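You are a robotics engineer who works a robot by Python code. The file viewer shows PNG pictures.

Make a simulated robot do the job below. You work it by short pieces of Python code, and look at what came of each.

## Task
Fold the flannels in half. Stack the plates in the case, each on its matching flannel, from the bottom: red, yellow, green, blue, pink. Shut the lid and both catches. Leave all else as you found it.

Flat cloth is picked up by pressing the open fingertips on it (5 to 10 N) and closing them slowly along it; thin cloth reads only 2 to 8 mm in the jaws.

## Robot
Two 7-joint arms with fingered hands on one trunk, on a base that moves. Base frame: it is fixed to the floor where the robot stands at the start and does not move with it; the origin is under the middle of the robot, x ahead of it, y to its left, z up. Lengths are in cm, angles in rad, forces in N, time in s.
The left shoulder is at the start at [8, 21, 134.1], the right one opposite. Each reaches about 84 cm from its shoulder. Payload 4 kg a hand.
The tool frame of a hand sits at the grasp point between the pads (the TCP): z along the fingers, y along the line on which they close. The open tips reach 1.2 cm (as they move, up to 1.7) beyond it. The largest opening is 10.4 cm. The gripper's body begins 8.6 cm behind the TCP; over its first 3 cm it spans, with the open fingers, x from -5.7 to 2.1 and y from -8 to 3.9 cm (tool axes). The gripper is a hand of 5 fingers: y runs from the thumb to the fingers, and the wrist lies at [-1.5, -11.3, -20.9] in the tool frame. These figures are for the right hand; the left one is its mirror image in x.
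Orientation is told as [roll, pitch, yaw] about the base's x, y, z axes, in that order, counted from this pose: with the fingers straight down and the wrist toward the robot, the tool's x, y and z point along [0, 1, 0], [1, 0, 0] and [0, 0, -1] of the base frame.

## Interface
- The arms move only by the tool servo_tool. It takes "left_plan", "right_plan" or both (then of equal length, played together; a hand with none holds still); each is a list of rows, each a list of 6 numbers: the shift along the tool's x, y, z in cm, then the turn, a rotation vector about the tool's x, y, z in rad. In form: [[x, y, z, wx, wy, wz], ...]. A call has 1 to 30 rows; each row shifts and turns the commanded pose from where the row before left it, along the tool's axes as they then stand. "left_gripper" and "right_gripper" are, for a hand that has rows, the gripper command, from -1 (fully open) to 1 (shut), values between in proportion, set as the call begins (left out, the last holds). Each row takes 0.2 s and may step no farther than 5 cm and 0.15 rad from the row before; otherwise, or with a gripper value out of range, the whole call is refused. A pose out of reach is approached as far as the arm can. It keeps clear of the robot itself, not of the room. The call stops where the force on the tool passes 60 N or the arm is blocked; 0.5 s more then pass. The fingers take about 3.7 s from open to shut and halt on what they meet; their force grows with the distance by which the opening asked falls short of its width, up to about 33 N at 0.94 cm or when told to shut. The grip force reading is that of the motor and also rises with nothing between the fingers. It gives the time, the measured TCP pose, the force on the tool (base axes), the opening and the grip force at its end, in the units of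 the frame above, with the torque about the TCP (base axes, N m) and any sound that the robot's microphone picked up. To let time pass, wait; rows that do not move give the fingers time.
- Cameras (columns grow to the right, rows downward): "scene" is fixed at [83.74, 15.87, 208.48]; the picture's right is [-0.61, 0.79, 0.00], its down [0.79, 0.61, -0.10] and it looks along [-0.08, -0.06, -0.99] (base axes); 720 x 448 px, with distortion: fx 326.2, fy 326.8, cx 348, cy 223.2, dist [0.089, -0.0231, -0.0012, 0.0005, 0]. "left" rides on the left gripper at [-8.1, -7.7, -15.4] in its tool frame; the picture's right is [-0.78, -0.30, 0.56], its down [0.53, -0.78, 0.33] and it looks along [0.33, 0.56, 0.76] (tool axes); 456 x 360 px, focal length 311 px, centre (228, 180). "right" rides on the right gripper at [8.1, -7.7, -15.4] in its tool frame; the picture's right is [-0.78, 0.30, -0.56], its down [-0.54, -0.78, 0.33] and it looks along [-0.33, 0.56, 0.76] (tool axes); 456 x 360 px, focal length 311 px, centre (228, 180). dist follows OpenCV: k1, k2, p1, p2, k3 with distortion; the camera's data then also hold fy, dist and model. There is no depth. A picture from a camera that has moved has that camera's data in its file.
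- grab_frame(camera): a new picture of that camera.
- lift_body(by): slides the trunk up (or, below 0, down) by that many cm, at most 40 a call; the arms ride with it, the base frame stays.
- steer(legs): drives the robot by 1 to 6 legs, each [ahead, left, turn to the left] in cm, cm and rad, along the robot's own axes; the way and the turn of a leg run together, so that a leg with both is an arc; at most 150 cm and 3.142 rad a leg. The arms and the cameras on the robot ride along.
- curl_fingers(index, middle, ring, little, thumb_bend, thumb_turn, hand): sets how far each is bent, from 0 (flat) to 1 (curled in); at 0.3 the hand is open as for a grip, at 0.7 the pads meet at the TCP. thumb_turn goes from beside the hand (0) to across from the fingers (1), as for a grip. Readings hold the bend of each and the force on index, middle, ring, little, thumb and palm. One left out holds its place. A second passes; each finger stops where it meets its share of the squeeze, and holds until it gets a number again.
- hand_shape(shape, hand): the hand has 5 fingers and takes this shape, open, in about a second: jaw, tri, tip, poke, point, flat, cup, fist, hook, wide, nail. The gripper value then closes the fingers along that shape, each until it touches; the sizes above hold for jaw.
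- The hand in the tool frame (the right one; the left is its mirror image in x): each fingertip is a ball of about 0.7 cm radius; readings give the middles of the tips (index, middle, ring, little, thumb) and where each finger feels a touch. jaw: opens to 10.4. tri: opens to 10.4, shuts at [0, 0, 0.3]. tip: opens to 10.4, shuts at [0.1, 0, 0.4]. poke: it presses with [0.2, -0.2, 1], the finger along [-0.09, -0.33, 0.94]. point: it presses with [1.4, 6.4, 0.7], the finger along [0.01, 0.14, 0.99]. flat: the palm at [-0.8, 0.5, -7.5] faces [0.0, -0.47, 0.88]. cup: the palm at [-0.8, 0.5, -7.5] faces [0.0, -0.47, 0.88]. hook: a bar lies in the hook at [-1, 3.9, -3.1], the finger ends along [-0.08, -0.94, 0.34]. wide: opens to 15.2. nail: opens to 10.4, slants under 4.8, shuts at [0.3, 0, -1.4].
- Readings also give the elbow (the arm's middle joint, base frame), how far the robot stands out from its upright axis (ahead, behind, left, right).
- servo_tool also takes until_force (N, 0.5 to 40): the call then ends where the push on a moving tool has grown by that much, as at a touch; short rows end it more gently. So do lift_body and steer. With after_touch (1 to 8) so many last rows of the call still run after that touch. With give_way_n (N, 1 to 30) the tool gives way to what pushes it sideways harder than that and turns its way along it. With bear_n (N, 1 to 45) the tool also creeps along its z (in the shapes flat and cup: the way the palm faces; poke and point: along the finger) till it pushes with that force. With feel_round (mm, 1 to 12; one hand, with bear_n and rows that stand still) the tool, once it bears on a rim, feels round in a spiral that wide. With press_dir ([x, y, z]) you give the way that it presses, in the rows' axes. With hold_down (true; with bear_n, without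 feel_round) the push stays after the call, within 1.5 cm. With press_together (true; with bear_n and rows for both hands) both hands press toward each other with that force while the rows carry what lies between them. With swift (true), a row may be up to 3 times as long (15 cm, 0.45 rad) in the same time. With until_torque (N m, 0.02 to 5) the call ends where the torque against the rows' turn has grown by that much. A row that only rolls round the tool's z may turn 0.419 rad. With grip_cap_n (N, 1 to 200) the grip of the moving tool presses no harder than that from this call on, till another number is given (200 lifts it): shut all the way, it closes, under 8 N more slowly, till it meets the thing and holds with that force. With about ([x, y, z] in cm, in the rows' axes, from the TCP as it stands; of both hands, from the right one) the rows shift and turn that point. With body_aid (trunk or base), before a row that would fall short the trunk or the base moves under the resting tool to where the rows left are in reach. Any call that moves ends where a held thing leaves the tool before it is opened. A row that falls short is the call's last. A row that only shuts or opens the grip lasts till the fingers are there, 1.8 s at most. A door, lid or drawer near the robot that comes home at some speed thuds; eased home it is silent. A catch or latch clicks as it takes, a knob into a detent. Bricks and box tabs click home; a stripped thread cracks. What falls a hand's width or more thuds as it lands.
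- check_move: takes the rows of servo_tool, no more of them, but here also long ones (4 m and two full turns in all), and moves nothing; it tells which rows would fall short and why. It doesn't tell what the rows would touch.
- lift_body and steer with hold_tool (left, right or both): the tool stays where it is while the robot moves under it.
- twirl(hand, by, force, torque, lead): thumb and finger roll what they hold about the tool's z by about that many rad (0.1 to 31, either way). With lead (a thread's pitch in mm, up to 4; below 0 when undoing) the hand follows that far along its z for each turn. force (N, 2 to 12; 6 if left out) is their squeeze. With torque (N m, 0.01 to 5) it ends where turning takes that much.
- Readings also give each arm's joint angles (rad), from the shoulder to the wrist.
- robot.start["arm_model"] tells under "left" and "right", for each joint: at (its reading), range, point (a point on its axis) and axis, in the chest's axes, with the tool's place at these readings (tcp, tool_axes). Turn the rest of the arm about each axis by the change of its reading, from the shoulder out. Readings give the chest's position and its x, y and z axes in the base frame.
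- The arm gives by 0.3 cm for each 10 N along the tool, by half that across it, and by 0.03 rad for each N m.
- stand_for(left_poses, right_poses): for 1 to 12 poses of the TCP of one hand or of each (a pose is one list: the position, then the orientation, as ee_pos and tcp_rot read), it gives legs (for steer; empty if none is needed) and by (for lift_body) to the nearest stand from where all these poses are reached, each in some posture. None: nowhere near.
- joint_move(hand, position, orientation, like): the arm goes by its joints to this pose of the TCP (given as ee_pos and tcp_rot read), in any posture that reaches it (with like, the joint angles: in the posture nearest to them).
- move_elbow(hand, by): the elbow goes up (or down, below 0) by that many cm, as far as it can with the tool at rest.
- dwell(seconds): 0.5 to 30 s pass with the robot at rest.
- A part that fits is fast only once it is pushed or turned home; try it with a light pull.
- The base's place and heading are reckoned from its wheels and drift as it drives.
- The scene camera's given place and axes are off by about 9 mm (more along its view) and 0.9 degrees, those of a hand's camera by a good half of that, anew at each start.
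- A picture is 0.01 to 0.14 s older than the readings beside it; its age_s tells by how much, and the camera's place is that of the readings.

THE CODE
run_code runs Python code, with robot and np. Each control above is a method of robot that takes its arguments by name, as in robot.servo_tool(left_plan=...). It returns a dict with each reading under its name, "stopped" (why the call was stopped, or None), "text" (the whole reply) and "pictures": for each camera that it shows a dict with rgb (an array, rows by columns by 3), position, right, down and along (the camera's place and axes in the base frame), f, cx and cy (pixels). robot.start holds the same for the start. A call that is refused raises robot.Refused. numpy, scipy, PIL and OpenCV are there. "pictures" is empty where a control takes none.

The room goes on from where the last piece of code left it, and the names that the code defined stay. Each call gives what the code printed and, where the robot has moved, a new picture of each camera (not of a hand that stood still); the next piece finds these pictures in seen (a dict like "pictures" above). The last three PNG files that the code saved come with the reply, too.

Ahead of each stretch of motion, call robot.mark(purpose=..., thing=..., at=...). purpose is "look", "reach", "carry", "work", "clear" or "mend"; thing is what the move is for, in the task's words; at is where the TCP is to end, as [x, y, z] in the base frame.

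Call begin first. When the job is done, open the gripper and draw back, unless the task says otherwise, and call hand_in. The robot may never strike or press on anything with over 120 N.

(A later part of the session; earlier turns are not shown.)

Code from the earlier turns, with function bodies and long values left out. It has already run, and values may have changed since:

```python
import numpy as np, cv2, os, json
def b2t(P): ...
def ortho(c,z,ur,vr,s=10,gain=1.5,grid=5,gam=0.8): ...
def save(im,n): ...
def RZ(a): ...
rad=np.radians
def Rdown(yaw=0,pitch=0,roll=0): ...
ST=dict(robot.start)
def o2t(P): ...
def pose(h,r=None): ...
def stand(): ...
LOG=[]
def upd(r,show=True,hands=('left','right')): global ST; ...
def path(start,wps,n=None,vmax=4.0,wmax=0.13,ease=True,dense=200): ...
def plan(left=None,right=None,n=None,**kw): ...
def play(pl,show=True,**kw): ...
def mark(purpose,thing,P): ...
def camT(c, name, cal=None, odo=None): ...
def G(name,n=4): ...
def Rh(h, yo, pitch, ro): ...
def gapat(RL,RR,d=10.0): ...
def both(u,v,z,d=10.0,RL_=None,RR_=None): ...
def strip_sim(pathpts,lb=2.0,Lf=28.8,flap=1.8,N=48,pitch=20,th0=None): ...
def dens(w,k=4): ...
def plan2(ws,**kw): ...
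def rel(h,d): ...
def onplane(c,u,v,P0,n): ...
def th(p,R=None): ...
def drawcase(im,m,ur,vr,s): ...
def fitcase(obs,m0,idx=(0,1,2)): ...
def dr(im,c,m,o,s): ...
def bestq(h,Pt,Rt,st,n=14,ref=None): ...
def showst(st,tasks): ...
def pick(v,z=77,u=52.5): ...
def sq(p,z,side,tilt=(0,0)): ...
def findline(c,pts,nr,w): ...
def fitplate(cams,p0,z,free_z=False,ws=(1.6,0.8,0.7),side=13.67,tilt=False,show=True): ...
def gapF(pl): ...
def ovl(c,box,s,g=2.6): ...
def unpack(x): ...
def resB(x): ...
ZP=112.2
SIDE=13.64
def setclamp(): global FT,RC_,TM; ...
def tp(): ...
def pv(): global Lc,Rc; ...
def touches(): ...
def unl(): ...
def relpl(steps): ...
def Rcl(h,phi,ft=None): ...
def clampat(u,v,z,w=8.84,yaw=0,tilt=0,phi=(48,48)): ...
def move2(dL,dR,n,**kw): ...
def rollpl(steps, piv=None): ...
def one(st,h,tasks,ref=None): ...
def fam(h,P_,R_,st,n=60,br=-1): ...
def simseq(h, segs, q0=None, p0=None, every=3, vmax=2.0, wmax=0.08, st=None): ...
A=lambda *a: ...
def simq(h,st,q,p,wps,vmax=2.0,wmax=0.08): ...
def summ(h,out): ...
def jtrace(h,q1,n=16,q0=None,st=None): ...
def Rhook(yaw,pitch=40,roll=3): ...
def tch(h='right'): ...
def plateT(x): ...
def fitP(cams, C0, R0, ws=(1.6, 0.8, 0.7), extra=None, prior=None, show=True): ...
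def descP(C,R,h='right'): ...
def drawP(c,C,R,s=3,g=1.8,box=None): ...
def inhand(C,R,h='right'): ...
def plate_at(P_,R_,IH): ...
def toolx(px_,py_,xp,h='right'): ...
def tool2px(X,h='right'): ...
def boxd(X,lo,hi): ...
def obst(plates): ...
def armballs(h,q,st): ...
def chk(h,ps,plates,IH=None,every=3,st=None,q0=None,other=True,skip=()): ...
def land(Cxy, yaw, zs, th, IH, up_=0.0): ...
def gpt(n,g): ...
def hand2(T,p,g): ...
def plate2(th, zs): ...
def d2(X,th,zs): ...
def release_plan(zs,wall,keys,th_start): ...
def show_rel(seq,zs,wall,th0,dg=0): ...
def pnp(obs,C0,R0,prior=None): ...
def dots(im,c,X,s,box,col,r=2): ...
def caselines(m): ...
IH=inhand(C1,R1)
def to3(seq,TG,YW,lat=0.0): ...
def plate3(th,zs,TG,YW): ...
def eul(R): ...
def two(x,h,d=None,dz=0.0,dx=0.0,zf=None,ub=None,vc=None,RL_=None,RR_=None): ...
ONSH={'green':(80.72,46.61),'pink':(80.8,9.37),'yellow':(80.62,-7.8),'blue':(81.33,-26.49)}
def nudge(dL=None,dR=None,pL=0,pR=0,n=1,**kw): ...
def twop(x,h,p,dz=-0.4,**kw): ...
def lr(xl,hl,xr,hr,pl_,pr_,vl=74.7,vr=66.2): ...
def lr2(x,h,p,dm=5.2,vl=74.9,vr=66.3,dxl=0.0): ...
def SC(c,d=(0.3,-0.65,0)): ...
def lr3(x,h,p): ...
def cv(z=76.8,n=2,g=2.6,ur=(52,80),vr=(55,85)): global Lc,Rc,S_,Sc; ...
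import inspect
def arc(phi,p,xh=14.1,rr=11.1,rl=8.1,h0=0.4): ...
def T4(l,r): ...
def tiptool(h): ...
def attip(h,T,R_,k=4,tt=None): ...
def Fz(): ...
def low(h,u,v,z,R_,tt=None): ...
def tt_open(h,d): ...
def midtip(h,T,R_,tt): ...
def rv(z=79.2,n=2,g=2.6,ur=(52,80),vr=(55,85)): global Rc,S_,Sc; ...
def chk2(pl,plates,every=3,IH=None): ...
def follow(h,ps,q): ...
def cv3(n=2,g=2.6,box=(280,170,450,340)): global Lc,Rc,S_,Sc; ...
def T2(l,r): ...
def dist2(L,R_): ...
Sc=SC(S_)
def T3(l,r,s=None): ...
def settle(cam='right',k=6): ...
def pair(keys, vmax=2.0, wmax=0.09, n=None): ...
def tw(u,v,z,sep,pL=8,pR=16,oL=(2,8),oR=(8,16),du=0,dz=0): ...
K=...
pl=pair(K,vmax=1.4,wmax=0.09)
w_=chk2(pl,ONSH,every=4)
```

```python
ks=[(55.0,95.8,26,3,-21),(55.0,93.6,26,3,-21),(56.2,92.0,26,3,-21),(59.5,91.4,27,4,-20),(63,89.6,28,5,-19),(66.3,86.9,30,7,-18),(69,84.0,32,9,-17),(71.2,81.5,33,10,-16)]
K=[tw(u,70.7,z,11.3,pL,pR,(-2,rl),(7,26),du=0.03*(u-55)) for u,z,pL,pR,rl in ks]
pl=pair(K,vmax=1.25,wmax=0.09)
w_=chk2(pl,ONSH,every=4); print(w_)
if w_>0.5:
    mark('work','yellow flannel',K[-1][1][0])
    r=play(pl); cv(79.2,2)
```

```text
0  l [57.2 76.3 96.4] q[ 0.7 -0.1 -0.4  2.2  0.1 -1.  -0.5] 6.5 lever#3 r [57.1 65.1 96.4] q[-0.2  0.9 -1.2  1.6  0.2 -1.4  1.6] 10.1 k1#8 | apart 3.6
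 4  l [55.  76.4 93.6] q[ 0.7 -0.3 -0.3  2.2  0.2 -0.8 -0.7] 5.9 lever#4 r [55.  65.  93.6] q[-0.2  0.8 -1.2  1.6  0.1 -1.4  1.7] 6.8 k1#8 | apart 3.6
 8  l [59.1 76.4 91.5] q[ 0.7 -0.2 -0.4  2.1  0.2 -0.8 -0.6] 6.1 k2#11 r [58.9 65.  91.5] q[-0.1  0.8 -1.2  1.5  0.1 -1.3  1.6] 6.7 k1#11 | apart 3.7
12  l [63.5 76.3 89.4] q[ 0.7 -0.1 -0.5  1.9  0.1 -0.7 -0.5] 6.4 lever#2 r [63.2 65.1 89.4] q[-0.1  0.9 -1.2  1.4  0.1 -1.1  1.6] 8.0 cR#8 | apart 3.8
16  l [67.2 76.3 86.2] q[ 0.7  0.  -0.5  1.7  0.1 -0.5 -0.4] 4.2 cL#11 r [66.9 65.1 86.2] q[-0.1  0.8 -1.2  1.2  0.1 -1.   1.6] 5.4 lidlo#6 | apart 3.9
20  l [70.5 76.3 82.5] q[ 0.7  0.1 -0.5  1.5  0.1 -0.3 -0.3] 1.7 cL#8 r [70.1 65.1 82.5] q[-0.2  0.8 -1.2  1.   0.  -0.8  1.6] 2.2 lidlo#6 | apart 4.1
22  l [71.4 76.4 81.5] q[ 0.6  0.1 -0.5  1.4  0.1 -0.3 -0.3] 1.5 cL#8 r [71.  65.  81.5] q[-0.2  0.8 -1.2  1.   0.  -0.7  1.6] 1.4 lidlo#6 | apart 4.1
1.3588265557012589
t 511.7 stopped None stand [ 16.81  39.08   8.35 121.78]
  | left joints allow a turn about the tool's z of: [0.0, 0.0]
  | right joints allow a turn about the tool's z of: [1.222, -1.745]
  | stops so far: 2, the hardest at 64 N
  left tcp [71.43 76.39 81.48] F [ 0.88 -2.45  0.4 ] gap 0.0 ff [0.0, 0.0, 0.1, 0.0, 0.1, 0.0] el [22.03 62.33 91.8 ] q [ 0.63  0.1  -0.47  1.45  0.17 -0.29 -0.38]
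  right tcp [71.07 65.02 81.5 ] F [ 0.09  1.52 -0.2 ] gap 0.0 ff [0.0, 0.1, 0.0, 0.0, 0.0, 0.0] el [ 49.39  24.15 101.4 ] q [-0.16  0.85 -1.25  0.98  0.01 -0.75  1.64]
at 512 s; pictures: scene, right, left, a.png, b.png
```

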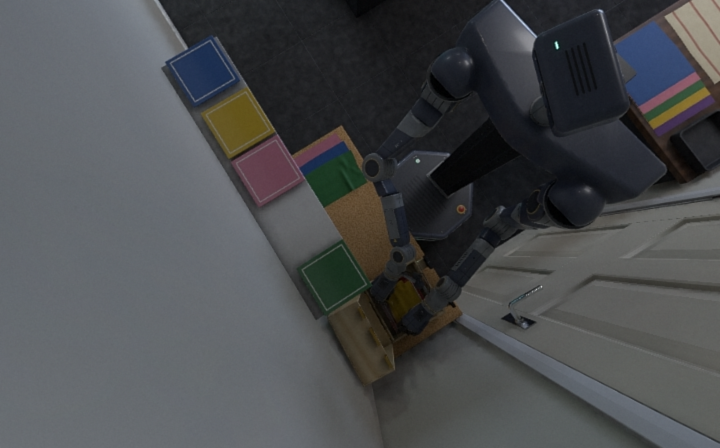

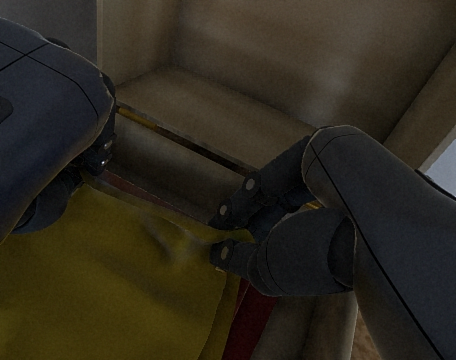

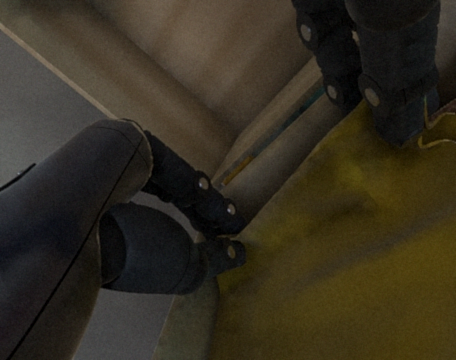

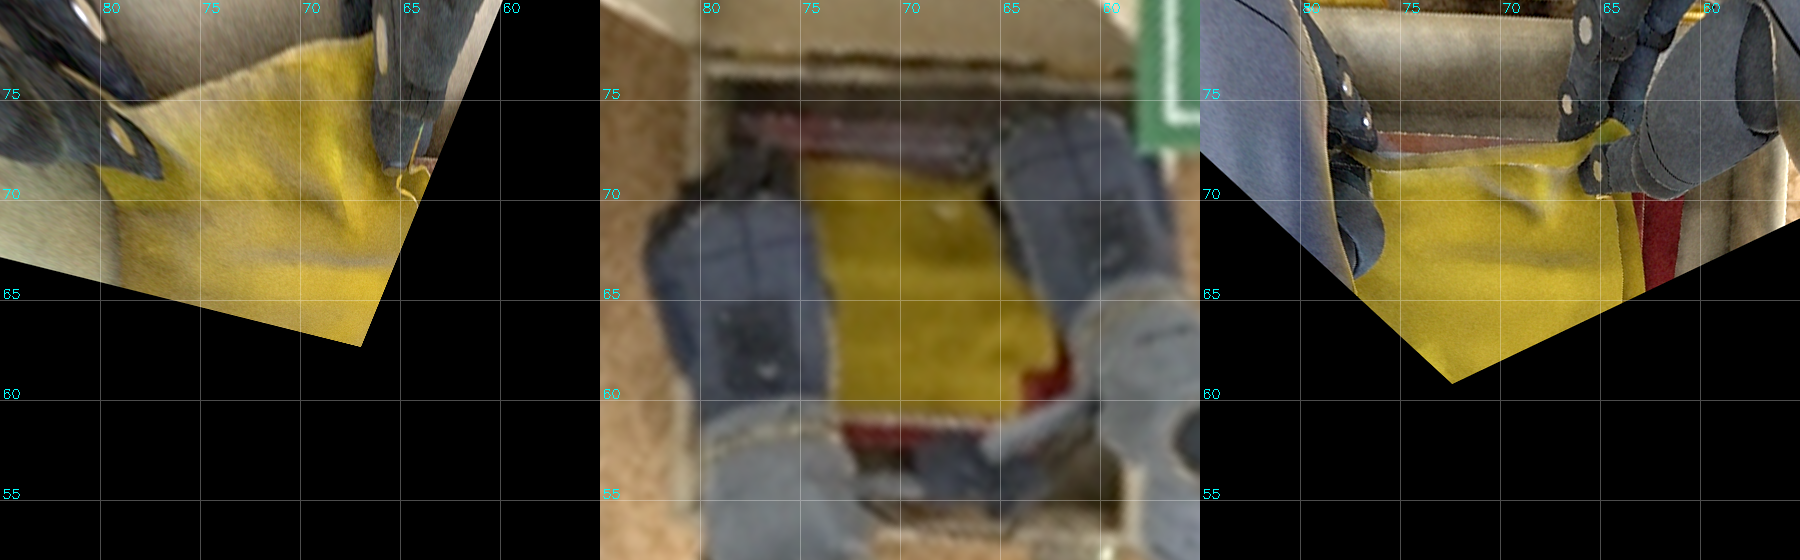

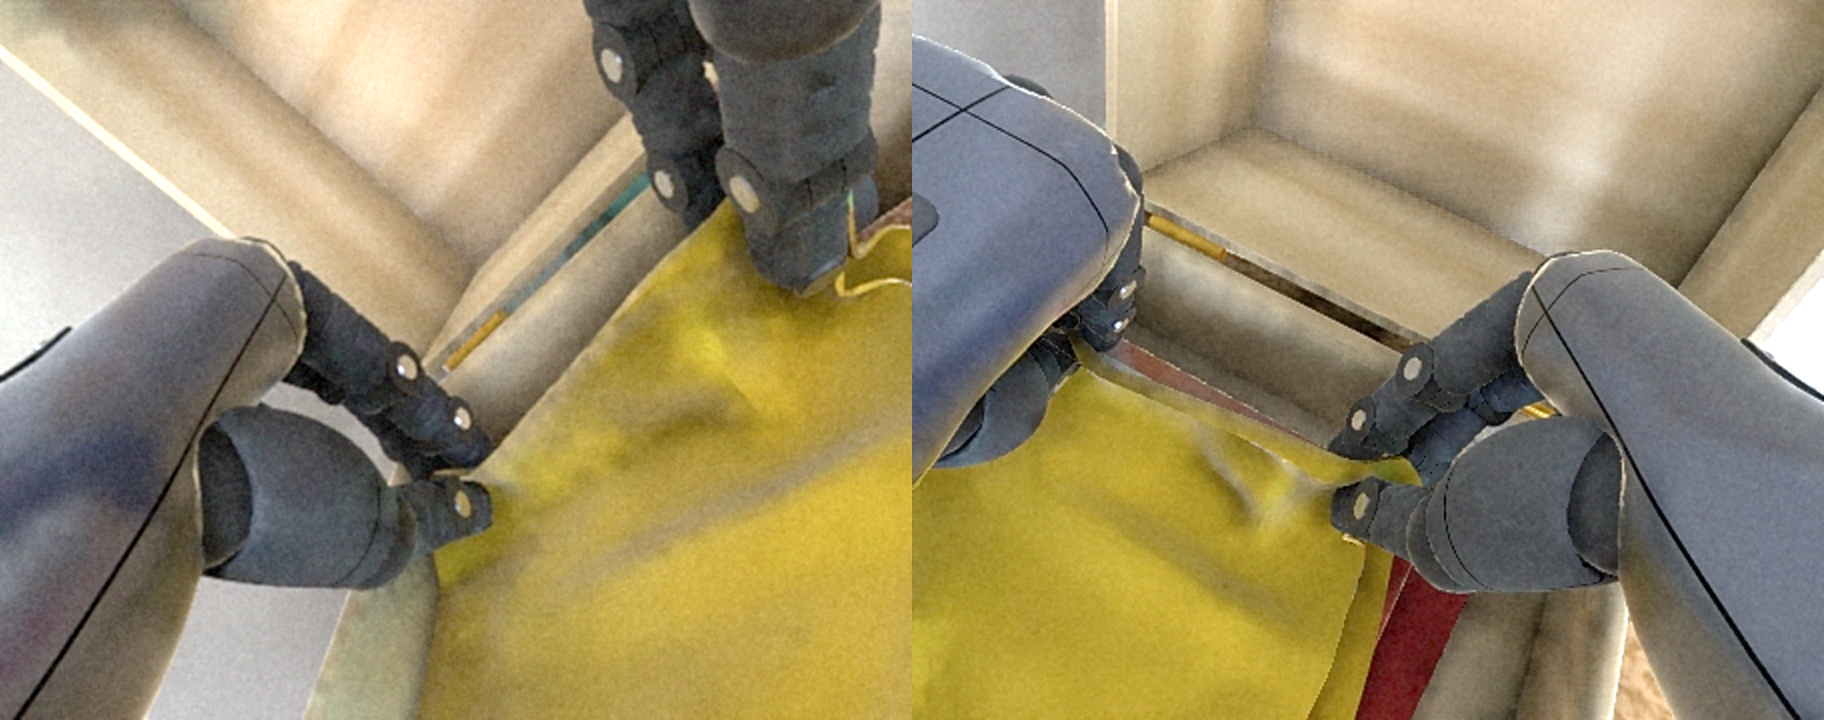

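```python
PL,PR=pose('left'),pose('right')
mark('clear','yellow flannel',A(64,60,92))
pl=plan(left=[(PL[0]+A(0.3,0,0),PL[1])],right=[(PR[0]+A(0.2,0,-0.3),Rh('right',7,15,26))],n=5)
r=play(pl,left_gripper=0.45,right_gripper=0.45,grip_cap_n=200,show=False)
PL,PR=pose('left'),pose('right')
wl=[(PL[0]+A(0,0,3),PL[1]),(A(69,76,88.5),Rh('left',-2,26,-8)),(A(63,75,94),Rh('left',0,16,4))]
wr=[(PR[0]+A(0,0,3.3),PR[1]),(A(68.5,63,88),Rh('right',7,12,26)),(A(62,57,92),Rh('right',8,6,20))]
pl=plan(left=wl,right=wr,vmax=1.8)
w_=chk2(pl,ONSH,every=4); print(w_)
if w_>0.5:
    r=play(pl); cv(79.1,2)
```

```text
0  l [71.8 76.4 81.9] q[ 0.6  0.1 -0.5  1.4  0.1 -0.3 -0.3] 0.8 cB#7 r [71.2 65.  81.8] q[-0.2  0.8 -1.2  1.  -0.1 -0.7  1.7] 1.0 cB#8 | apart 3.5
 4  l [70.4 76.2 86.9] q[ 0.6  0.2 -0.5  1.6  0.3 -0.6 -0.4] 2.9 lidlo#7 r [69.6 63.8 87.1] q[-0.1  0.8 -1.3  1.2  0.  -0.9  1.6] 3.5 lidlo#6 | apart 3.1
 8  l [66.5 75.6 91.2] q[ 0.7  0.2 -0.4  1.8  0.4 -1.  -0.4] 3.8 lever#24 r [65.4 60.3 90.4] q[ 0.1  0.8 -1.3  1.5  0.1 -1.2  1.5] 7.5 cR#11 | apart 3.2
12  l [63. 75. 94.] q[ 0.8  0.3 -0.4  1.9  0.6 -1.3 -0.4] 1.8 lever#24 r [62. 57. 92.] q[ 0.1  0.8 -1.3  1.7  0.2 -1.3  1.4] 8.2 k1#11 | apart 6.0
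0.8194419675813331
t 516.1 stopped None stand [ 16.81  39.08   8.35 121.83]
  | left joints allow a turn about the tool's z of: [3.316, -1.745]
  | right joints allow a turn about the tool's z of: [1.92, -1.047]
  | stops so far: 2, the hardest at 64 N
  left tcp [62.96 75.01 94.  ] F [ 1.26 -1.14  2.5 ] gap 2.93 ff [0.1, 0.0, 0.0, 0.0, 0.1, 0.0] el [24.73 66.85 92.5 ] q [ 0.85  0.28 -0.44  1.91  0.59 -1.32 -0.38]
  right tcp [61.99 57.02 92.02] F [ 1.02  1.   -0.4 ] gap 2.83 ff [0.0, 0.0, 0.1, 0.0, 0.0, 0.1] el [ 49.08  18.07 100.6 ] q [ 0.11  0.8  -1.31  1.68  0.13 -1.35  1.44]
at 516 s; pictures: scene, right, left, a.png, b.png
```

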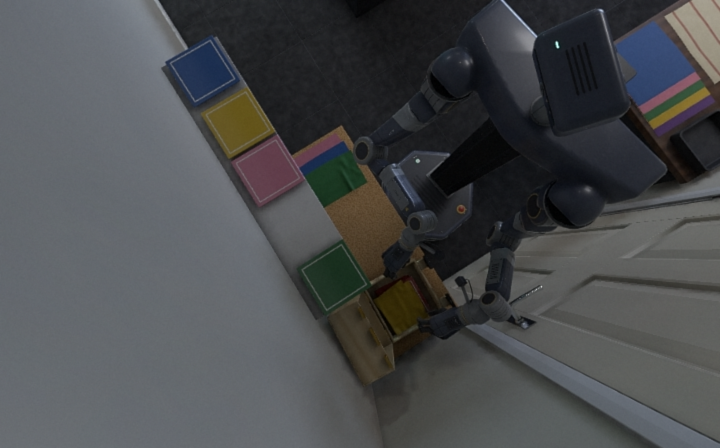

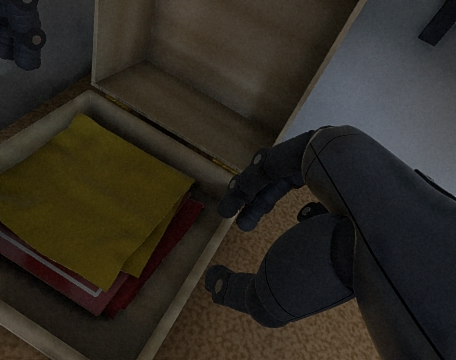

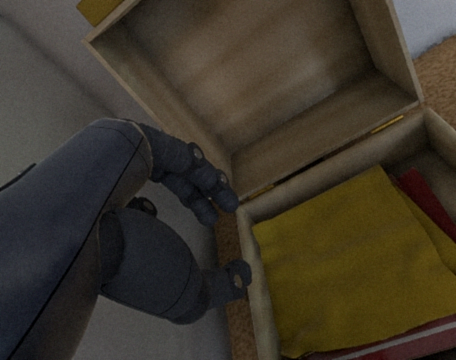

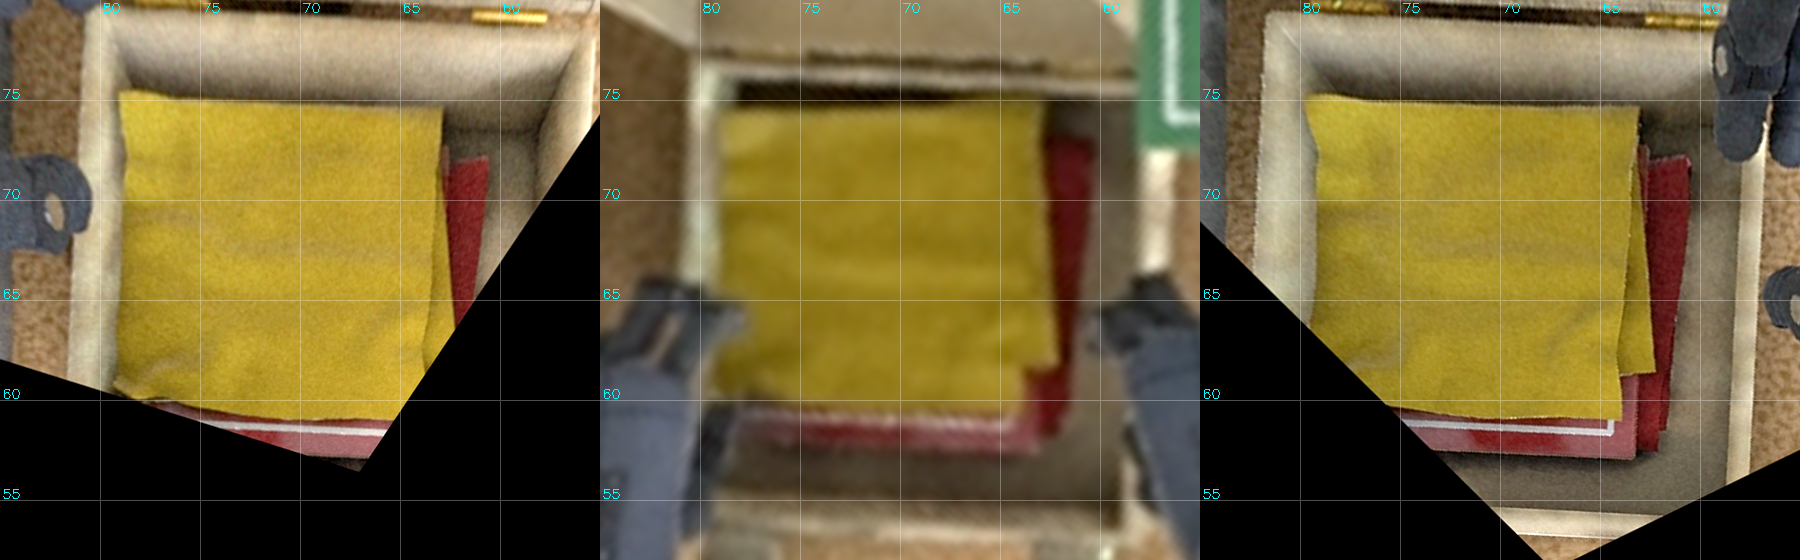

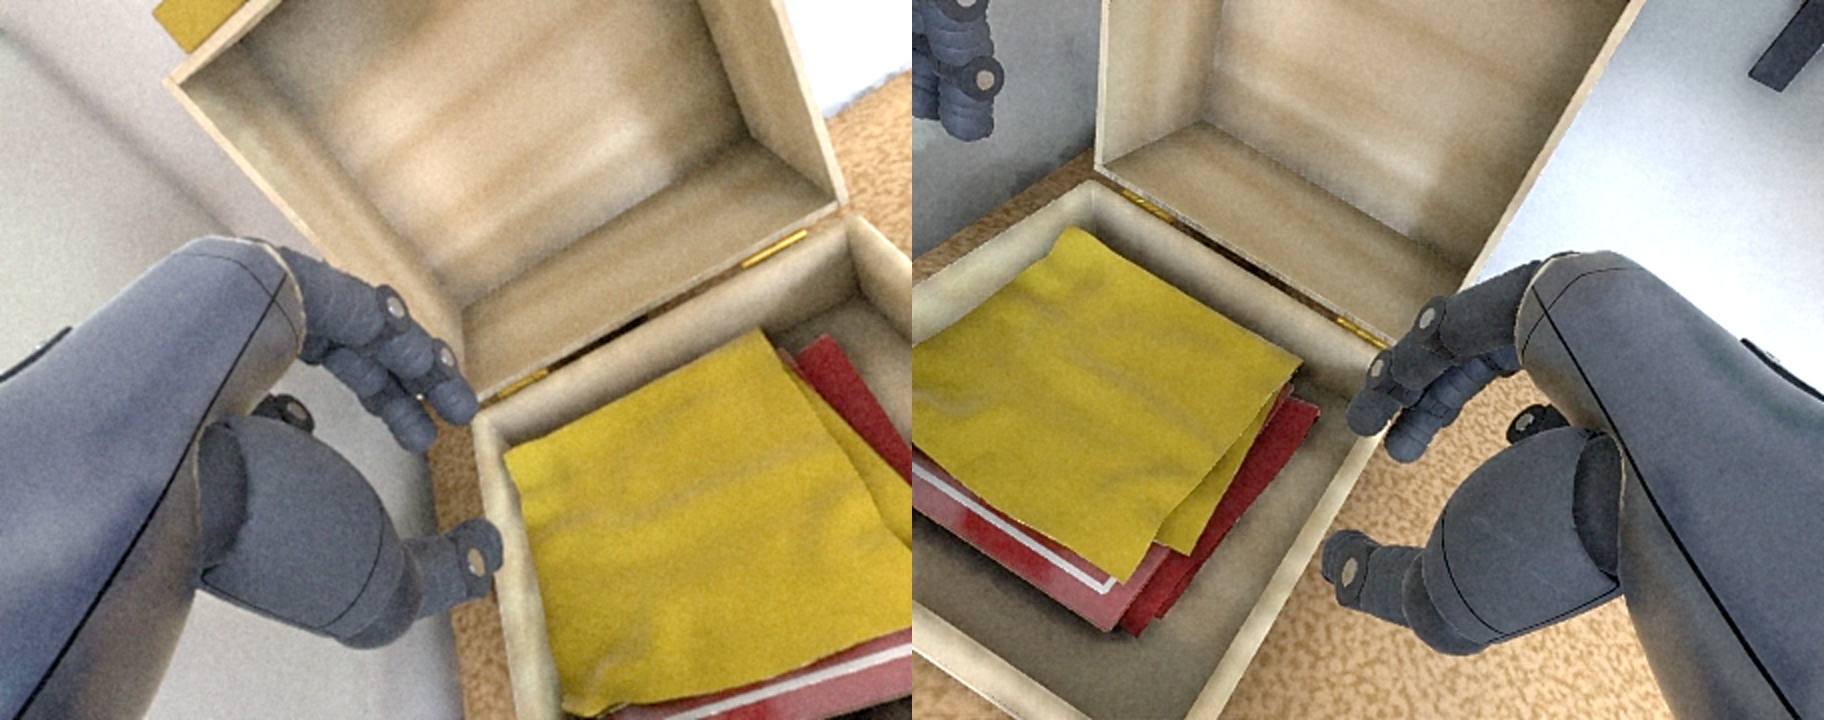

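```python
for l in LOG:
    if 'right_ee_pos' in l and 266<l['time']<332:
        print(l['time'],np.round(o2t(l['right_ee_pos']),2),np.round(l['right_tcp_rot'],2),'q',np.round(l['right_joint angles'],1),round(l['chest position'][2]),'gap',l['right_finger_gap'],'F',np.round(b2t(l['right_wrist_force']),1),l['right_bend'],l['right_shape'],l['right_finger forces'])
```

```text
266.2 [ 80.58  25.74 121.07] [ 0.73  1.02 -1.28] q [ 0.5  0.8 -0.4  1.3  0.8 -1.6  1.6] 146 gap 14.78 F [ 1.5  1.3 -0.7] [0.08, 0.08, 0.17, 0.1, 0.33, 0.01] fingers [0.1, 0.0, 0.0, 0.1, 0.0, 0.1]
271.5 [ 77.57  25.27 127.02] [ 0.72  1.02 -1.28] q [ 0.6  0.8 -0.4  1.5  0.8 -1.8  1.7] 146 gap 14.78 F [ 1.7  0.9 -0.1] [0.08, 0.08, 0.17, 0.1, 0.33, 0.01] fingers [0.0, 0.0, 0.1, 0.1, 0.1, 0.0]
272.4 [ 77.57  25.24 127.06] [ 0.72  1.02 -1.28] q [ 0.6  0.8 -0.4  1.5  0.8 -1.8  1.7] 146 gap 10.39 F [1.7 0.9 0. ] [0.3, 0.3, 0.94, 0.95, 0.3, 0.94] tri [0.1, 0.1, 0.0, 0.0, 0.0, 0.0]
273.3 [ 77.57  25.24 127.05] [ 0.72  1.02 -1.29] q [ 0.6  0.8 -0.4  1.5  0.8 -1.8  1.7] 146 gap 10.15 F [1.8 1.  0. ] [0.3, 0.3, 0.95, 0.96, 0.22, 0.97] tri [0.1, 0.1, 0.0, 0.0, 0.0, 0.0]
278.4 [ 67.51  30.93 143.63] [ 0.02 -1.4  -0.48] q [ 0.8  0.8 -1.8  2.2 -1.2 -1.5  1.3] 146 gap 5.91 F [ 0.1 -2.9 -0.1] [0.47, 0.47, 0.95, 0.96, 0.48, 0.99] tri [0.0, 0.0, 0.0, 0.1, 0.0, 0.1]
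283.0 [ 67.44  30.84 110.42] [ 0.02 -1.4  -0.48] q [ 0.8  0.8 -1.8  2.2 -1.2 -1.5  1.3] 113 gap 5.91 F [-0.2 -4.2 -0.3] [0.47, 0.47, 0.95, 0.96, 0.48, 0.99] tri [0.1, 0.1, 0.0, 0.1, 0.0, 0.0]
285.5 [ 75.13  30.14 109.02] [-0.01 -1.4  -0.45] q [ 0.8  0.9 -1.6  2.  -1.1 -1.3  1.5] 113 gap 6.14 F [ 0.  -4.2  3.5] [0.45, 0.45, 0.95, 0.96, 0.48, 0.99] tri [1.9, 2.0, 0.1, 0.0, 0.1, 0.0]
287.6 [ 69.96  30.05 108.68] [-0.02 -1.39 -0.44] q [ 0.9  0.8 -1.8  2.1 -1.2 -1.4  1.4] 113 gap 5.83 F [ 1.7 -3.3 -0.8] [0.47, 0.48, 0.95, 0.96, 0.48, 0.99] tri [0.1, 0.0, 0.1, 0.1, 0.0, 0.0]
289.9 [ 75.52  30.36 108.79] [ 0.06 -1.4  -0.83] q [ 0.5  0.8 -1.4  1.8 -1.2 -1.6  1.3] 113 gap 6.31 F [-1.1 -5.2  6.9] [0.44, 0.44, 0.95, 0.96, 0.48, 0.99] tri [3.7, 3.7, 0.1, 0.1, 0.1, 0.1]
291.4 [ 74.12  30.31 108.51] [ 0.04 -1.41 -0.8 ] q [ 0.5  0.8 -1.5  1.8 -1.2 -1.6  1.3] 113 gap 6.16 F [ 6.6 -4.2 17.8] [0.45, 0.46, 0.95, 0.96, 0.47, 0.99] tri [8.4, 7.6, 0.1, 0.0, 0.0, 0.0]
295.3 [ 74.02  29.58 118.4 ] [ 0.   -0.78 -0.46] q [ 0.3  1.2 -0.6  2.  -0.1 -1.8  0.6] 113 gap 5.79 F [ 0.4 -1.5 -0.4] [0.47, 0.47, 0.95, 0.96, 0.49, 1.0] tri [0.0, 0.0, 0.0, 0.1, 0.0, 0.0]
296.5 [ 74.    29.61 118.36] [ 0.   -0.78 -0.46] q [ 0.3  1.2 -0.7  2.  -0.1 -1.8  0.6] 113 gap 8.51 F [ 0.4 -1.6 -0.2] [0.56, 0.56, 1.0, 1.0, 0.34, 0.59] fingers [0.0, 0.0, 0.0, 0.0, 0.1, 0.1]
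298.2 [ 84.49  29.35 117.53] [-0.   -0.78 -0.46] q [ 0.3  1.2 -0.6  1.7 -0.1 -1.5  0.6] 113 gap 12.01 F [ 0.7 -2.2  0.6] [0.56, 0.56, 1.0, 1.0, 0.34, 0.11] fingers [0.1, 0.0, 0.0, 0.0, 0.1, 0.1]
300.3 [ 88.04  29.37 110.9 ] [ 0.06 -0.7  -0.47] q [ 0.3  1.1 -0.6  1.6 -0.1 -1.3  0.7] 113 gap 12.01 F [ 1.1 -1.2  0.3] [0.56, 0.56, 1.0, 1.0, 0.34, 0.11] fingers [0.0, 0.0, 0.0, 0.0, 0.0, 0.0]
302.5 [ 82.41  29.16 110.94] [ 0.06 -0.7  -0.47] q [ 0.4  1.  -0.7  1.8 -0.1 -1.4  0.6] 113 gap 12.01 F [ 3.  -1.3  1.6] [0.58, 0.59, 1.0, 1.0, 0.34, 0.11] fingers [2.2, 0.5, 0.0, 0.0, 0.0, 0.0]
303.8 [ 81.85  29.21 115.4 ] [ 0.06 -0.7  -0.47] q [ 0.3  1.1 -0.6  1.8 -0.  -1.5  0.6] 113 gap 12.08 F [ 1.1 -1.7  0.8] [0.56, 0.56, 1.0, 1.0, 0.34, 0.11] fingers [0.0, 0.1, 0.0, 0.0, 0.0, 0.0]
306.9 [ 65.72  31.21 112.09] [ 0.07 -1.5  -0.56] q [ 0.8  0.8 -1.8  2.2 -1.3 -1.5  1.3] 113 gap 3.59 F [ 0.6 -3.9 -0.5] [0.56, 0.56, 0.95, 0.96, 0.56, 1.0] tri [0.0, 0.1, 0.0, 0.1, 0.1, 0.0]
308.4 [ 69.75  30.53 111.96] [ 0.07 -1.54 -0.56] q [ 0.8  0.9 -1.7  2.1 -1.3 -1.4  1.4] 113 gap 2.34 F [ 0.1 -4.2 -0.5] [0.61, 0.61, 0.95, 0.96, 0.61, 1.0] tri [0.0, 0.0, 0.0, 0.1, 0.0, 0.1]
310.3 [ 69.8   30.51 112.02] [ 0.04 -1.54 -0.52] q [ 0.8  0.9 -1.7  2.1 -1.3 -1.4  1.4] 113 gap 0.0 F [-0.1 -3.3  1.3] [0.7, 0.7, 0.99, 1.0, 0.7, 1.0] tri [15.0, 17.2, 0.1, 0.0, 30.8, 0.0]
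312.0 [ 70.1   30.46 115.43] [ 0.05 -1.53 -0.54] q [ 0.8  0.9 -1.6  2.1 -1.2 -1.4  1.3] 113 gap 0.0 F [ 0.8 -3.8 -4.5] [0.69, 0.7, 1.0, 1.0, 0.7, 1.0] tri [15.5, 15.5, 0.0, 0.1, 43.6, 0.0]
314.8 [ 69.94  33.02 124.55] [-0.01 -1.05 -0.31] q [ 0.4  1.3 -0.8  2.2 -0.1 -1.7  0.7] 113 gap 0.0 F [ 2.  -1.5 -3.1] [0.7, 0.7, 1.0, 1.0, 0.7, 1.0] tri [16.5, 15.0, 0.1, 0.1, 44.7, 0.1]
321.7 [65.57 67.5  91.94] [-0.04 -1.05  1.23] q [-0.2  0.7 -0.4  1.   1.9 -0.8 -1.6] 113 gap 0.0 F [ 0.5  2.1 -3.8] [0.7, 0.7, 1.0, 1.0, 0.7, 1.0] tri [15.3, 16.0, 0.0, 0.0, 45.6, 0.1]
323.7 [65.44 66.93 85.34] [ 0.06 -1.13  1.11] q [-0.3  0.6 -0.3  0.8  2.1 -0.9 -1.9] 113 gap 0.0 F [ 1.5  1.9 -2.9] [0.7, 0.7, 1.0, 1.0, 0.7, 1.0] tri [15.0, 16.0, 0.1, 0.0, 45.8, 0.0]
325.7 [65.35 66.58 85.91] [ 0.   -0.93  1.16] q [-0.1  0.6 -0.5  1.   1.8 -0.8 -1.6] 113 gap 3.88 F [ 1.1  1.4 -2.7] [0.56, 0.56, 0.95, 0.96, 0.54, 1.0] tri [0.0, 0.1, 0.0, 0.0, 1.5, 0.0]
329.9 [65.36 65.71 79.48] [-0.   -0.2   1.16] q [-0.2  0.9 -0.9  1.   1.2 -0.9 -0.7] 113 gap 7.05 F [0.4 1.4 0. ] [0.42, 0.42, 0.95, 0.96, 0.44, 0.99] tri [0.1, 0.1, 0.1, 0.0, 0.1, 0.0]
at 516 s; pictures: none, as the robot has not moved
```

```python
TH_HOOK=A(0,2.38,0.38)
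def hookpose(u,v,z,yaw=0,pitch=40):
    R_=Rhook(yaw,pitch); return (A(u,v,z)-R_@TH_HOOK,R_)
def pinchway(Cn,yaw):
    ax=RZ(rad(yaw))@A(1,0,0); C3=A(Cn[0],Cn[1],111.95); v=Cn[1]
    return [(A(76,v,119),Rdown(yaw,47)),(A(67.5,v,119),Rdown(yaw,62)),(C3-ax*10.6+A(0,0,3),Rdown(yaw,78)),(C3-ax*9.8,Rdown(yaw,86)),(C3-ax*5.65,Rdown(yaw,88))]
def simroute(h,start,q,segs,st,plates,IH_=None,every=6,vmax=3,wmax=0.11):
    ps=path(start,segs,vmax=vmax,wmax=wmax); q=chk(h,ps,plates,IH_,every,st,q,other=False); return ps[-1],q
s0=stand(); PR=pose('right'); uy,vy=ONSH['yellow']
for tz in(113,121.8):
    print('==== trunk',tz); st=np.r_[s0[:3],tz]; q=np.array(ST['right_joint angles']); p=(PR[0]+A(0,0,tz-s0[3]),PR[1])
    oth={k:v for k,v in ONSH.items() if k!='yellow'}
    p,q=simroute('right',p,q,[(A(60,45,103),Rdown(6,18,8)),(A(61,28,116),Rdown(3,38,3)),(A(68,10,121),Rdown(0,45)),hookpose(84,vy,119.5,0,45),hookpose(uy+8.8,vy,116,0,41),hookpose(uy+8.8,vy,112.15)],st,oth)
    print('-- drag'); p,q=simroute('right',p,q,[hookpose(84.1,vy,112.15)],st,oth)
    print('-- pinch'); p,q=simroute('right',p,q,[(p[0]+A(0,0,5),p[1])]+pinchway((75.4,vy),0),st,oth)
    print('-- lift'); p,q=simroute('right',p,q,[(A(69.5,vy,116),Rdown(0,86)),(A(67.5,vy+2,121),Rdown(0,73)),(A(64,vy+8,124.5),Rdown(5,60)),(A(59,20,124),Rdown(25,55)),(A(58.8,45,120),Rdown(62,53)),(A(60.3,59,110.5),Rdown(85,52)),(A(63.3,63.5,100.5),Rdown(87,55))],st,oth,IH)
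```

```text
==== trunk 113
 0 [61.8 56.7 84.1] q [ 0.1  0.8 -1.3  1.7  0.1 -1.4  1.4] dq0.02  hand 1.4 cR#11 
 6 [60.1 48.6 98.6] q [ 0.1  1.1 -1.1  2.   0.3 -1.9  1.3] dq0.08  hand 9.6 shelf#6 
12 [ 60.3  36.4 110.9] q [ 0.5  1.6 -1.   2.3  0.7 -2.   1.4] dq0.08  hand 9.0 shelf#8 
18 [ 62.7  21.2 118.6] q [ 1.   1.4 -0.6  2.4  0.9 -1.8  0.9] dq0.11  hand 10.3 pink#8 
24 [ 70.2   5.8 120.9] q [ 1.3  1.2 -0.5  2.   0.9 -1.4  0.3] dq0.09  hand 6.8 pink#11 
30 [ 80.6  -7.5 118.5] q [ 1.2  1.2 -0.5  1.4  1.1 -1.1 -0.2] dq0.11  hand 4.8 shelf#11 
33 [ 87.4  -7.7 114.1] q [ 1.1  1.3 -0.5  1.1  1.1 -0.9 -0.3] dq0.05  hand 0.5 shelf#11 
34 [ 87.4  -7.7 111.9] q [ 1.1  1.2 -0.5  1.1  1.  -0.9 -0.3] dq0.05  hand -1.7 shelf#11 
35 [ 87.4  -7.7 110.9] q [ 1.1  1.2 -0.5  1.1  1.  -0.9 -0.3] dq0.02  hand -1.3 shelf#11 
-- drag
 0 [ 84.7  -7.7 110.9] q [ 1.1  1.2 -0.5  1.3  1.  -1.  -0.3] dq0.11  hand -1.3 shelf#11 
 1 [ 82.   -7.7 110.9] q [ 1.2  1.1 -0.5  1.4  1.1 -1.  -0.3] dq0.10  hand -1.3 shelf#11 
-- pinch
 0 [ 82.   -7.7 111.9] q [ 1.2  1.1 -0.5  1.3  1.1 -1.  -0.2] dq0.02  hand -1.7 shelf#11 
 1 [ 82.   -7.7 114. ] q [ 1.2  1.2 -0.5  1.3  1.1 -1.1 -0.2] dq0.05  hand 0.4 shelf#11 
 6 [ 71.3  -7.8 119. ] q [ 1.4  1.  -0.4  1.7  1.2 -1.1 -0.3] dq0.09  hand 5.5 shelf#11 
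12 [ 66.7  -7.8 112. ] q [ 1.3  0.4 -0.2  1.7  2.  -0.8 -1.4] dq0.21  hand 4.5 shelf#11 
14 [ 69.8  -7.8 112. ] q [ 1.2  0.4 -0.2  1.7  2.  -0.7 -1.5] dq0.03  hand 1.4 shelf#11 
-- lift
 0 [ 69.7  -7.8 113. ] q [ 1.2  0.5 -0.2  1.7  2.  -0.7 -1.4] dq0.06  hand 1.5 shelf#11 plate -1.0 shelf
 1 [ 69.6  -7.8 115.2] q [ 1.3  0.5 -0.2  1.7  1.9 -0.7 -1.3] dq0.14  hand 2.4 shelf#11 plate 0.2 shelf
 2 [ 69.   -7.4 118. ] q [ 1.4  0.6 -0.3  1.8  1.7 -0.7 -0.9] dq0.33  hand 4.9 shelf#11 plate 1.0 pink
 3 [ 67.9  -6.3 120.3] q [ 1.5  0.7 -0.4  1.9  1.4 -0.7 -0.6] dq0.36  hand 7.6 shelf#11 plate 1.5 pink
 6 [ 64.    0.2 124.5] q [ 1.6  1.1 -0.4  2.   1.3 -1.1 -0. ] dq0.14  hand 12.9 pink#11 plate 2.7 pink
12 [ 59.2  17.3 124.1] q [ 1.5  1.2 -0.4  2.3  1.5 -1.2  0.3] dq0.08  hand 16.4 pink#11 plate 2.5 pink
18 [ 58.8  35.  122.3] q [ 1.1  1.3 -0.7  2.3  1.3 -1.   0.5] dq0.08  hand 15.9 green#8 plate 1.7 shelf
24 [ 59.2  51.8 116.8] q [ 0.6  1.2 -1.   2.   1.2 -0.7  0.2] dq0.10  hand 12.5 green#8 plate 3.7 shelf
30 [ 62.3  62.7 103.5] q [ 0.3  0.9 -1.1  1.5  1.8 -0.6 -0.9] dq0.17  hand 5.2 shelf#2 plate 6.4 lidlo
32 [ 63.3  63.5 100.5] q [ 0.2  0.9 -1.   1.4  1.9 -0.6 -1.1] dq0.06  hand 5.3 shelf#5 plate 4.6 lidlo
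==== trunk 121.8
 0 [61.8 56.3 92.7] q [ 0.1  0.8 -1.3  1.7  0.1 -1.4  1.4] dq0.03  hand 8.6 k1#11 
 6 [ 60.   43.8 104. ] q [ 0.3  1.  -1.3  2.2  0.1 -1.9  1.3] dq0.07  hand 9.6 shelf#6 
12 [ 60.8  30.  115. ] q [ 0.7  1.1 -1.1  2.5  0.2 -1.9  1. ] dq0.11  hand 9.8 shelf#8 
18 [ 65.9  14.1 120.6] q [ 1.3  1.  -0.8  2.4  0.7 -1.4  0.5] dq0.09  hand 9.5 pink#11 
24 [ 74.3  -1.4 120.2] q [ 1.4  1.  -0.7  1.8  1.  -1.  -0. ] dq0.11  hand 5.7 pink#11 
30 [ 87.4  -7.7 114.2] q [ 1.2  1.1 -0.7  1.2  1.2 -0.7 -0.3] dq0.07  hand 0.6 shelf#11 
31 [ 87.4  -7.7 111.9] q [ 1.2  1.1 -0.7  1.2  1.2 -0.7 -0.4] dq0.04  hand -1.6 shelf#11 
32 [ 87.4  -7.7 110.9] q [ 1.2  1.1 -0.7  1.2  1.2 -0.7 -0.4] dq0.02  hand -1.3 shelf#11 
-- drag
 0 [ 84.7  -7.7 110.9] q [ 1.3  1.  -0.7  1.3  1.2 -0.8 -0.4] dq0.11  hand -1.3 shelf#11 
 1 [ 82.   -7.7 110.9] q [ 1.3  1.  -0.8  1.4  1.1 -0.8 -0.3] dq0.10  hand -1.3 shelf#11 
-- pinch
 0 [ 82.   -7.7 111.9] q [ 1.3  1.  -0.7  1.4  1.1 -0.8 -0.3] dq0.02  hand -1.7 shelf#11 
 1 [ 82.   -7.7 114. ] q [ 1.3  1.  -0.7  1.4  1.1 -0.8 -0.3] dq0.05  hand 0.4 shelf#11 
 6 [ 71.3  -7.8 119. ] q [ 1.6  0.8 -0.7  1.8  1.3 -0.9 -0.5] dq0.10  hand 5.5 shelf#11 
12 [ 66.7  -7.8 112. ] q [ 1.6  0.3 -0.5  1.6  2.3 -0.9 -1.7] dq0.20  hand 4.5 shelf#11 
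14 [ 69.8  -7.8 112. ] q [ 1.5  0.3 -0.5  1.5  2.4 -0.8 -1.8] dq0.04  hand 1.4 shelf#11 
-- lift
 0 [ 69.7  -7.8 113. ] q [ 1.5  0.3 -0.5  1.5  2.3 -0.8 -1.8] dq0.05  hand 1.5 shelf#11 plate -1.0 shelf
 1 [ 69.6  -7.8 115.2] q [ 1.5  0.4 -0.5  1.6  2.3 -0.8 -1.7] dq0.11  hand 2.4 shelf#11 plate 0.2 shelf
 3 [ 67.9  -6.3 120.3] q [ 1.7  0.5 -0.7  1.8  1.8 -0.6 -1. ] dq0.39  hand 7.6 shelf#11 plate 1.5 pink
 4 [ 66.6  -4.6 122.3] q [ 1.8  0.7 -0.8  1.9  1.6 -0.7 -0.7] dq0.33  hand 10.1 shelf#11 plate 2.2 pink
 6 [ 64.    0.2 124.5] q [ 1.9  0.8 -0.8  2.1  1.4 -0.8 -0.2] dq0.18  hand 12.9 pink#11 plate 2.7 pink
12 [ 59.2  17.3 124.1] q [ 1.8  0.9 -0.8  2.4  1.4 -1.   0. ] dq0.08  hand 16.4 pink#11 plate 2.5 pink
18 [ 58.8  35.  122.3] q [ 1.3  1.  -1.   2.4  1.1 -0.8  0.3] dq0.10  hand 15.9 green#8 plate 1.7 shelf
24 [ 59.2  51.8 116.8] q [ 0.8  1.  -1.3  2.1  1.2 -0.5  0. ] dq0.10  hand 12.5 green#8 plate 3.7 shelf
27 [ 60.2  58.5 111.1] q [ 0.5  1.  -1.3  1.7  1.8 -0.4 -0.7] dq0.33  hand 8.4 green#5 plate 4.8 green
30 [ 62.3  62.7 103.5] q [ 0.3  0.8 -1.2  1.4  2.  -0.6 -1.3] dq0.17  hand 5.2 shelf#2 plate 6.4 lidlo
32 [ 63.3  63.5 100.5] q [ 0.3  0.7 -1.1  1.3  2.1 -0.6 -1.4] dq0.06  hand 5.3 shelf#5 plate 4.6 lidlo
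at 516 s; pictures: none, as the robot has not moved
```

```python
LPARK=(A(51,77,102),Rh('left',-4,18,-6))
wl=[(A(58,76,99),Rh('left',-2,16,-2)),LPARK]
wr=[(A(60.5,47,103),Rdown(6,20,10)),(A(61,33,117),Rdown(3,40,3)),(A(63,22,127),Rdown(1,46))]
pl=plan(left=wl,right=wr,vmax=3.6,wmax=0.12)
print(chk2(pl,ONSH,every=3))
```

```text
0  l [62.8 75.1 94.3] q[ 0.8  0.3 -0.4  1.9  0.6 -1.3 -0.4] 1.9 lever#24 r [61.8 56.2 92.9] q[ 0.1  0.8 -1.3  1.7  0.1 -1.4  1.4] 8.8 k1#11 | apart 6.3
 3  l [60.9 75.5 96.5] q[ 0.9  0.3 -0.4  2.   0.5 -1.4 -0.3] 3.1 lever#24 r [ 60.6  49.8 100. ] q[ 0.2  0.9 -1.3  2.   0.  -1.7  1.4] 8.8 shelf#6 | apart 11.0
 6  l [58.6 75.9 98.6] q[ 0.9  0.3 -0.4  2.1  0.5 -1.5 -0.3] 4.1 lever#23 r [ 60.6  42.5 107.6] q[ 0.3  1.  -1.3  2.2  0.  -1.9  1.3] 8.8 shelf#8 | apart 16.8
 9  l [ 56.   76.3 100.2] q[ 0.9  0.3 -0.4  2.2  0.5 -1.6 -0.3] 4.8 lever#23 r [ 60.9  35.1 115. ] q[ 0.5  1.1 -1.2  2.4  0.1 -2.   1.1] 9.7 green#7 | apart 22.9
12  l [ 53.1  76.7 101.4] q[ 1.   0.3 -0.4  2.3  0.5 -1.6 -0.4] 5.0 lever#4 r [ 61.8  27.4 122.2] q[ 0.7  1.3 -0.8  2.5  0.3 -2.   0.9] 14.1 shelf#8 | apart 28.5
15  l [ 51.  77. 102.] q[ 1.   0.2 -0.3  2.4  0.6 -1.7 -0.4] 4.6 lever#4 r [ 63.  22. 127.] q[ 0.8  1.3 -0.6  2.4  0.6 -1.9  0.7] 16.5 pink#11 | apart 32.0
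1.8687643664018125
at 516 s; pictures: none, as the robot has not moved
```

```python
wr=[(A(61.5,46,102),Rdown(6,26,10)),(A(63,31,115),Rdown(3,50,3)),(A(67,18,127),Rdown(1,52))]
pl=plan(left=wl,right=wr,vmax=3.6,wmax=0.12)
w_=chk2(pl,ONSH,every=3); print(w_)
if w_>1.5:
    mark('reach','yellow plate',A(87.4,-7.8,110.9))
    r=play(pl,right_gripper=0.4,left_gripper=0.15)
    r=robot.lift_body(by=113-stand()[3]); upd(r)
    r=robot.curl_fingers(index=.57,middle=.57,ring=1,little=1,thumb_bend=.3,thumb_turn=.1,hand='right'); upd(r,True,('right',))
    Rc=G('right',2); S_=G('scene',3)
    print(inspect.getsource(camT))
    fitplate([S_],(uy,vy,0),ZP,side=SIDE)
```

```text
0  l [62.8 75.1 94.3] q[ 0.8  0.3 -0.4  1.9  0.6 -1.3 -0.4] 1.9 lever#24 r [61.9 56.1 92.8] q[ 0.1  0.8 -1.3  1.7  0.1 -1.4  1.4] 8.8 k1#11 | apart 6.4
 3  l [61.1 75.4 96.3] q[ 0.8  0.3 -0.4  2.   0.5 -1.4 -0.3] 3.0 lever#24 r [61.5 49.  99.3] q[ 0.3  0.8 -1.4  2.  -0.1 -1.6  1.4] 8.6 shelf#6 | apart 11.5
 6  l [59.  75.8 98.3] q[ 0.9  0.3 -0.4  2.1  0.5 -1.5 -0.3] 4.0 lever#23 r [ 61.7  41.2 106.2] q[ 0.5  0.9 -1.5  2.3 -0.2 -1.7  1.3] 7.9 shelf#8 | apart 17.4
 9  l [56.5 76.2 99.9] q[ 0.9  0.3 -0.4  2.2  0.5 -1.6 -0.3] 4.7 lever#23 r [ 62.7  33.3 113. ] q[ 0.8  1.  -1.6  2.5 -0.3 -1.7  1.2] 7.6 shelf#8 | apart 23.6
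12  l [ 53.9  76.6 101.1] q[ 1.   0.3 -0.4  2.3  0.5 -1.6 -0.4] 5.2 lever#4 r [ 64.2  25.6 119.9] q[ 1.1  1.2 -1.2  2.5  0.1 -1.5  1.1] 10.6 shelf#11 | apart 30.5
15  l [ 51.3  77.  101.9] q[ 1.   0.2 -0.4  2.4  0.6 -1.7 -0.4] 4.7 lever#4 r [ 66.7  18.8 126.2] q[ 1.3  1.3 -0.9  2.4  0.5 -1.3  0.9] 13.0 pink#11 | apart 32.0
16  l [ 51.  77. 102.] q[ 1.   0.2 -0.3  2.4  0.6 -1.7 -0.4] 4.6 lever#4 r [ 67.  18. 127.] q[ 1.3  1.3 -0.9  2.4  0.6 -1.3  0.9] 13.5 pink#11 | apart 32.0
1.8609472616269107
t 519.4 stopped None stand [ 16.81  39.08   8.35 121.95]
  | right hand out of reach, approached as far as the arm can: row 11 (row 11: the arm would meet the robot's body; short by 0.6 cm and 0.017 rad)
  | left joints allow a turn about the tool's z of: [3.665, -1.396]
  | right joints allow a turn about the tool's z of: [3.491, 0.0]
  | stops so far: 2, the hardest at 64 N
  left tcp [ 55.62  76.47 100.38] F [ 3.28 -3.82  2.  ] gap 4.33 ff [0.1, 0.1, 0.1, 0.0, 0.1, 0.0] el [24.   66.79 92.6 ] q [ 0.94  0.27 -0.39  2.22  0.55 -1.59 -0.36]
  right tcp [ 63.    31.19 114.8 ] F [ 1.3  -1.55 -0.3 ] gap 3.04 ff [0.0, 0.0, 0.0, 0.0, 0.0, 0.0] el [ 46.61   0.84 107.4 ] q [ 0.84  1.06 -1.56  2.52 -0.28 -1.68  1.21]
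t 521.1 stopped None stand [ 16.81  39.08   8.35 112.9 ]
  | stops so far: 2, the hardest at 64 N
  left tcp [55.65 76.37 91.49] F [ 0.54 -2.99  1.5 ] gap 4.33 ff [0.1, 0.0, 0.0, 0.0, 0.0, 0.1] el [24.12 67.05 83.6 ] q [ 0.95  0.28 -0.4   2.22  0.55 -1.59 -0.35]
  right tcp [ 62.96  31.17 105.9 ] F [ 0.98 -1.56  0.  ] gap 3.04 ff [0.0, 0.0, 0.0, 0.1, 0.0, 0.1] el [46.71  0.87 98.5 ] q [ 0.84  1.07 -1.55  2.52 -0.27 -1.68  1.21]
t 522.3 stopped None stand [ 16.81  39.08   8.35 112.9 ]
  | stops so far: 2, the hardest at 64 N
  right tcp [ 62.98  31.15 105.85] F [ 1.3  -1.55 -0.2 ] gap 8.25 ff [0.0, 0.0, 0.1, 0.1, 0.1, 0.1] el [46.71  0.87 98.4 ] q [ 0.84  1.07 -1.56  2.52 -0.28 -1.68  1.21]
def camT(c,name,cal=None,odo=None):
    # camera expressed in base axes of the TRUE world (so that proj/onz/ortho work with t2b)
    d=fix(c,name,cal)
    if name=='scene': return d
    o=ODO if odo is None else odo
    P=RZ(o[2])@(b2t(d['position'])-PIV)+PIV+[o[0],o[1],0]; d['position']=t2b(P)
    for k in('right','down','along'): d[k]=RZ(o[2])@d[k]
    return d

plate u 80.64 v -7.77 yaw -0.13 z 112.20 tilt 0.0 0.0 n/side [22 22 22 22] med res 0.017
at 522 s; pictures: scene, right, left
```

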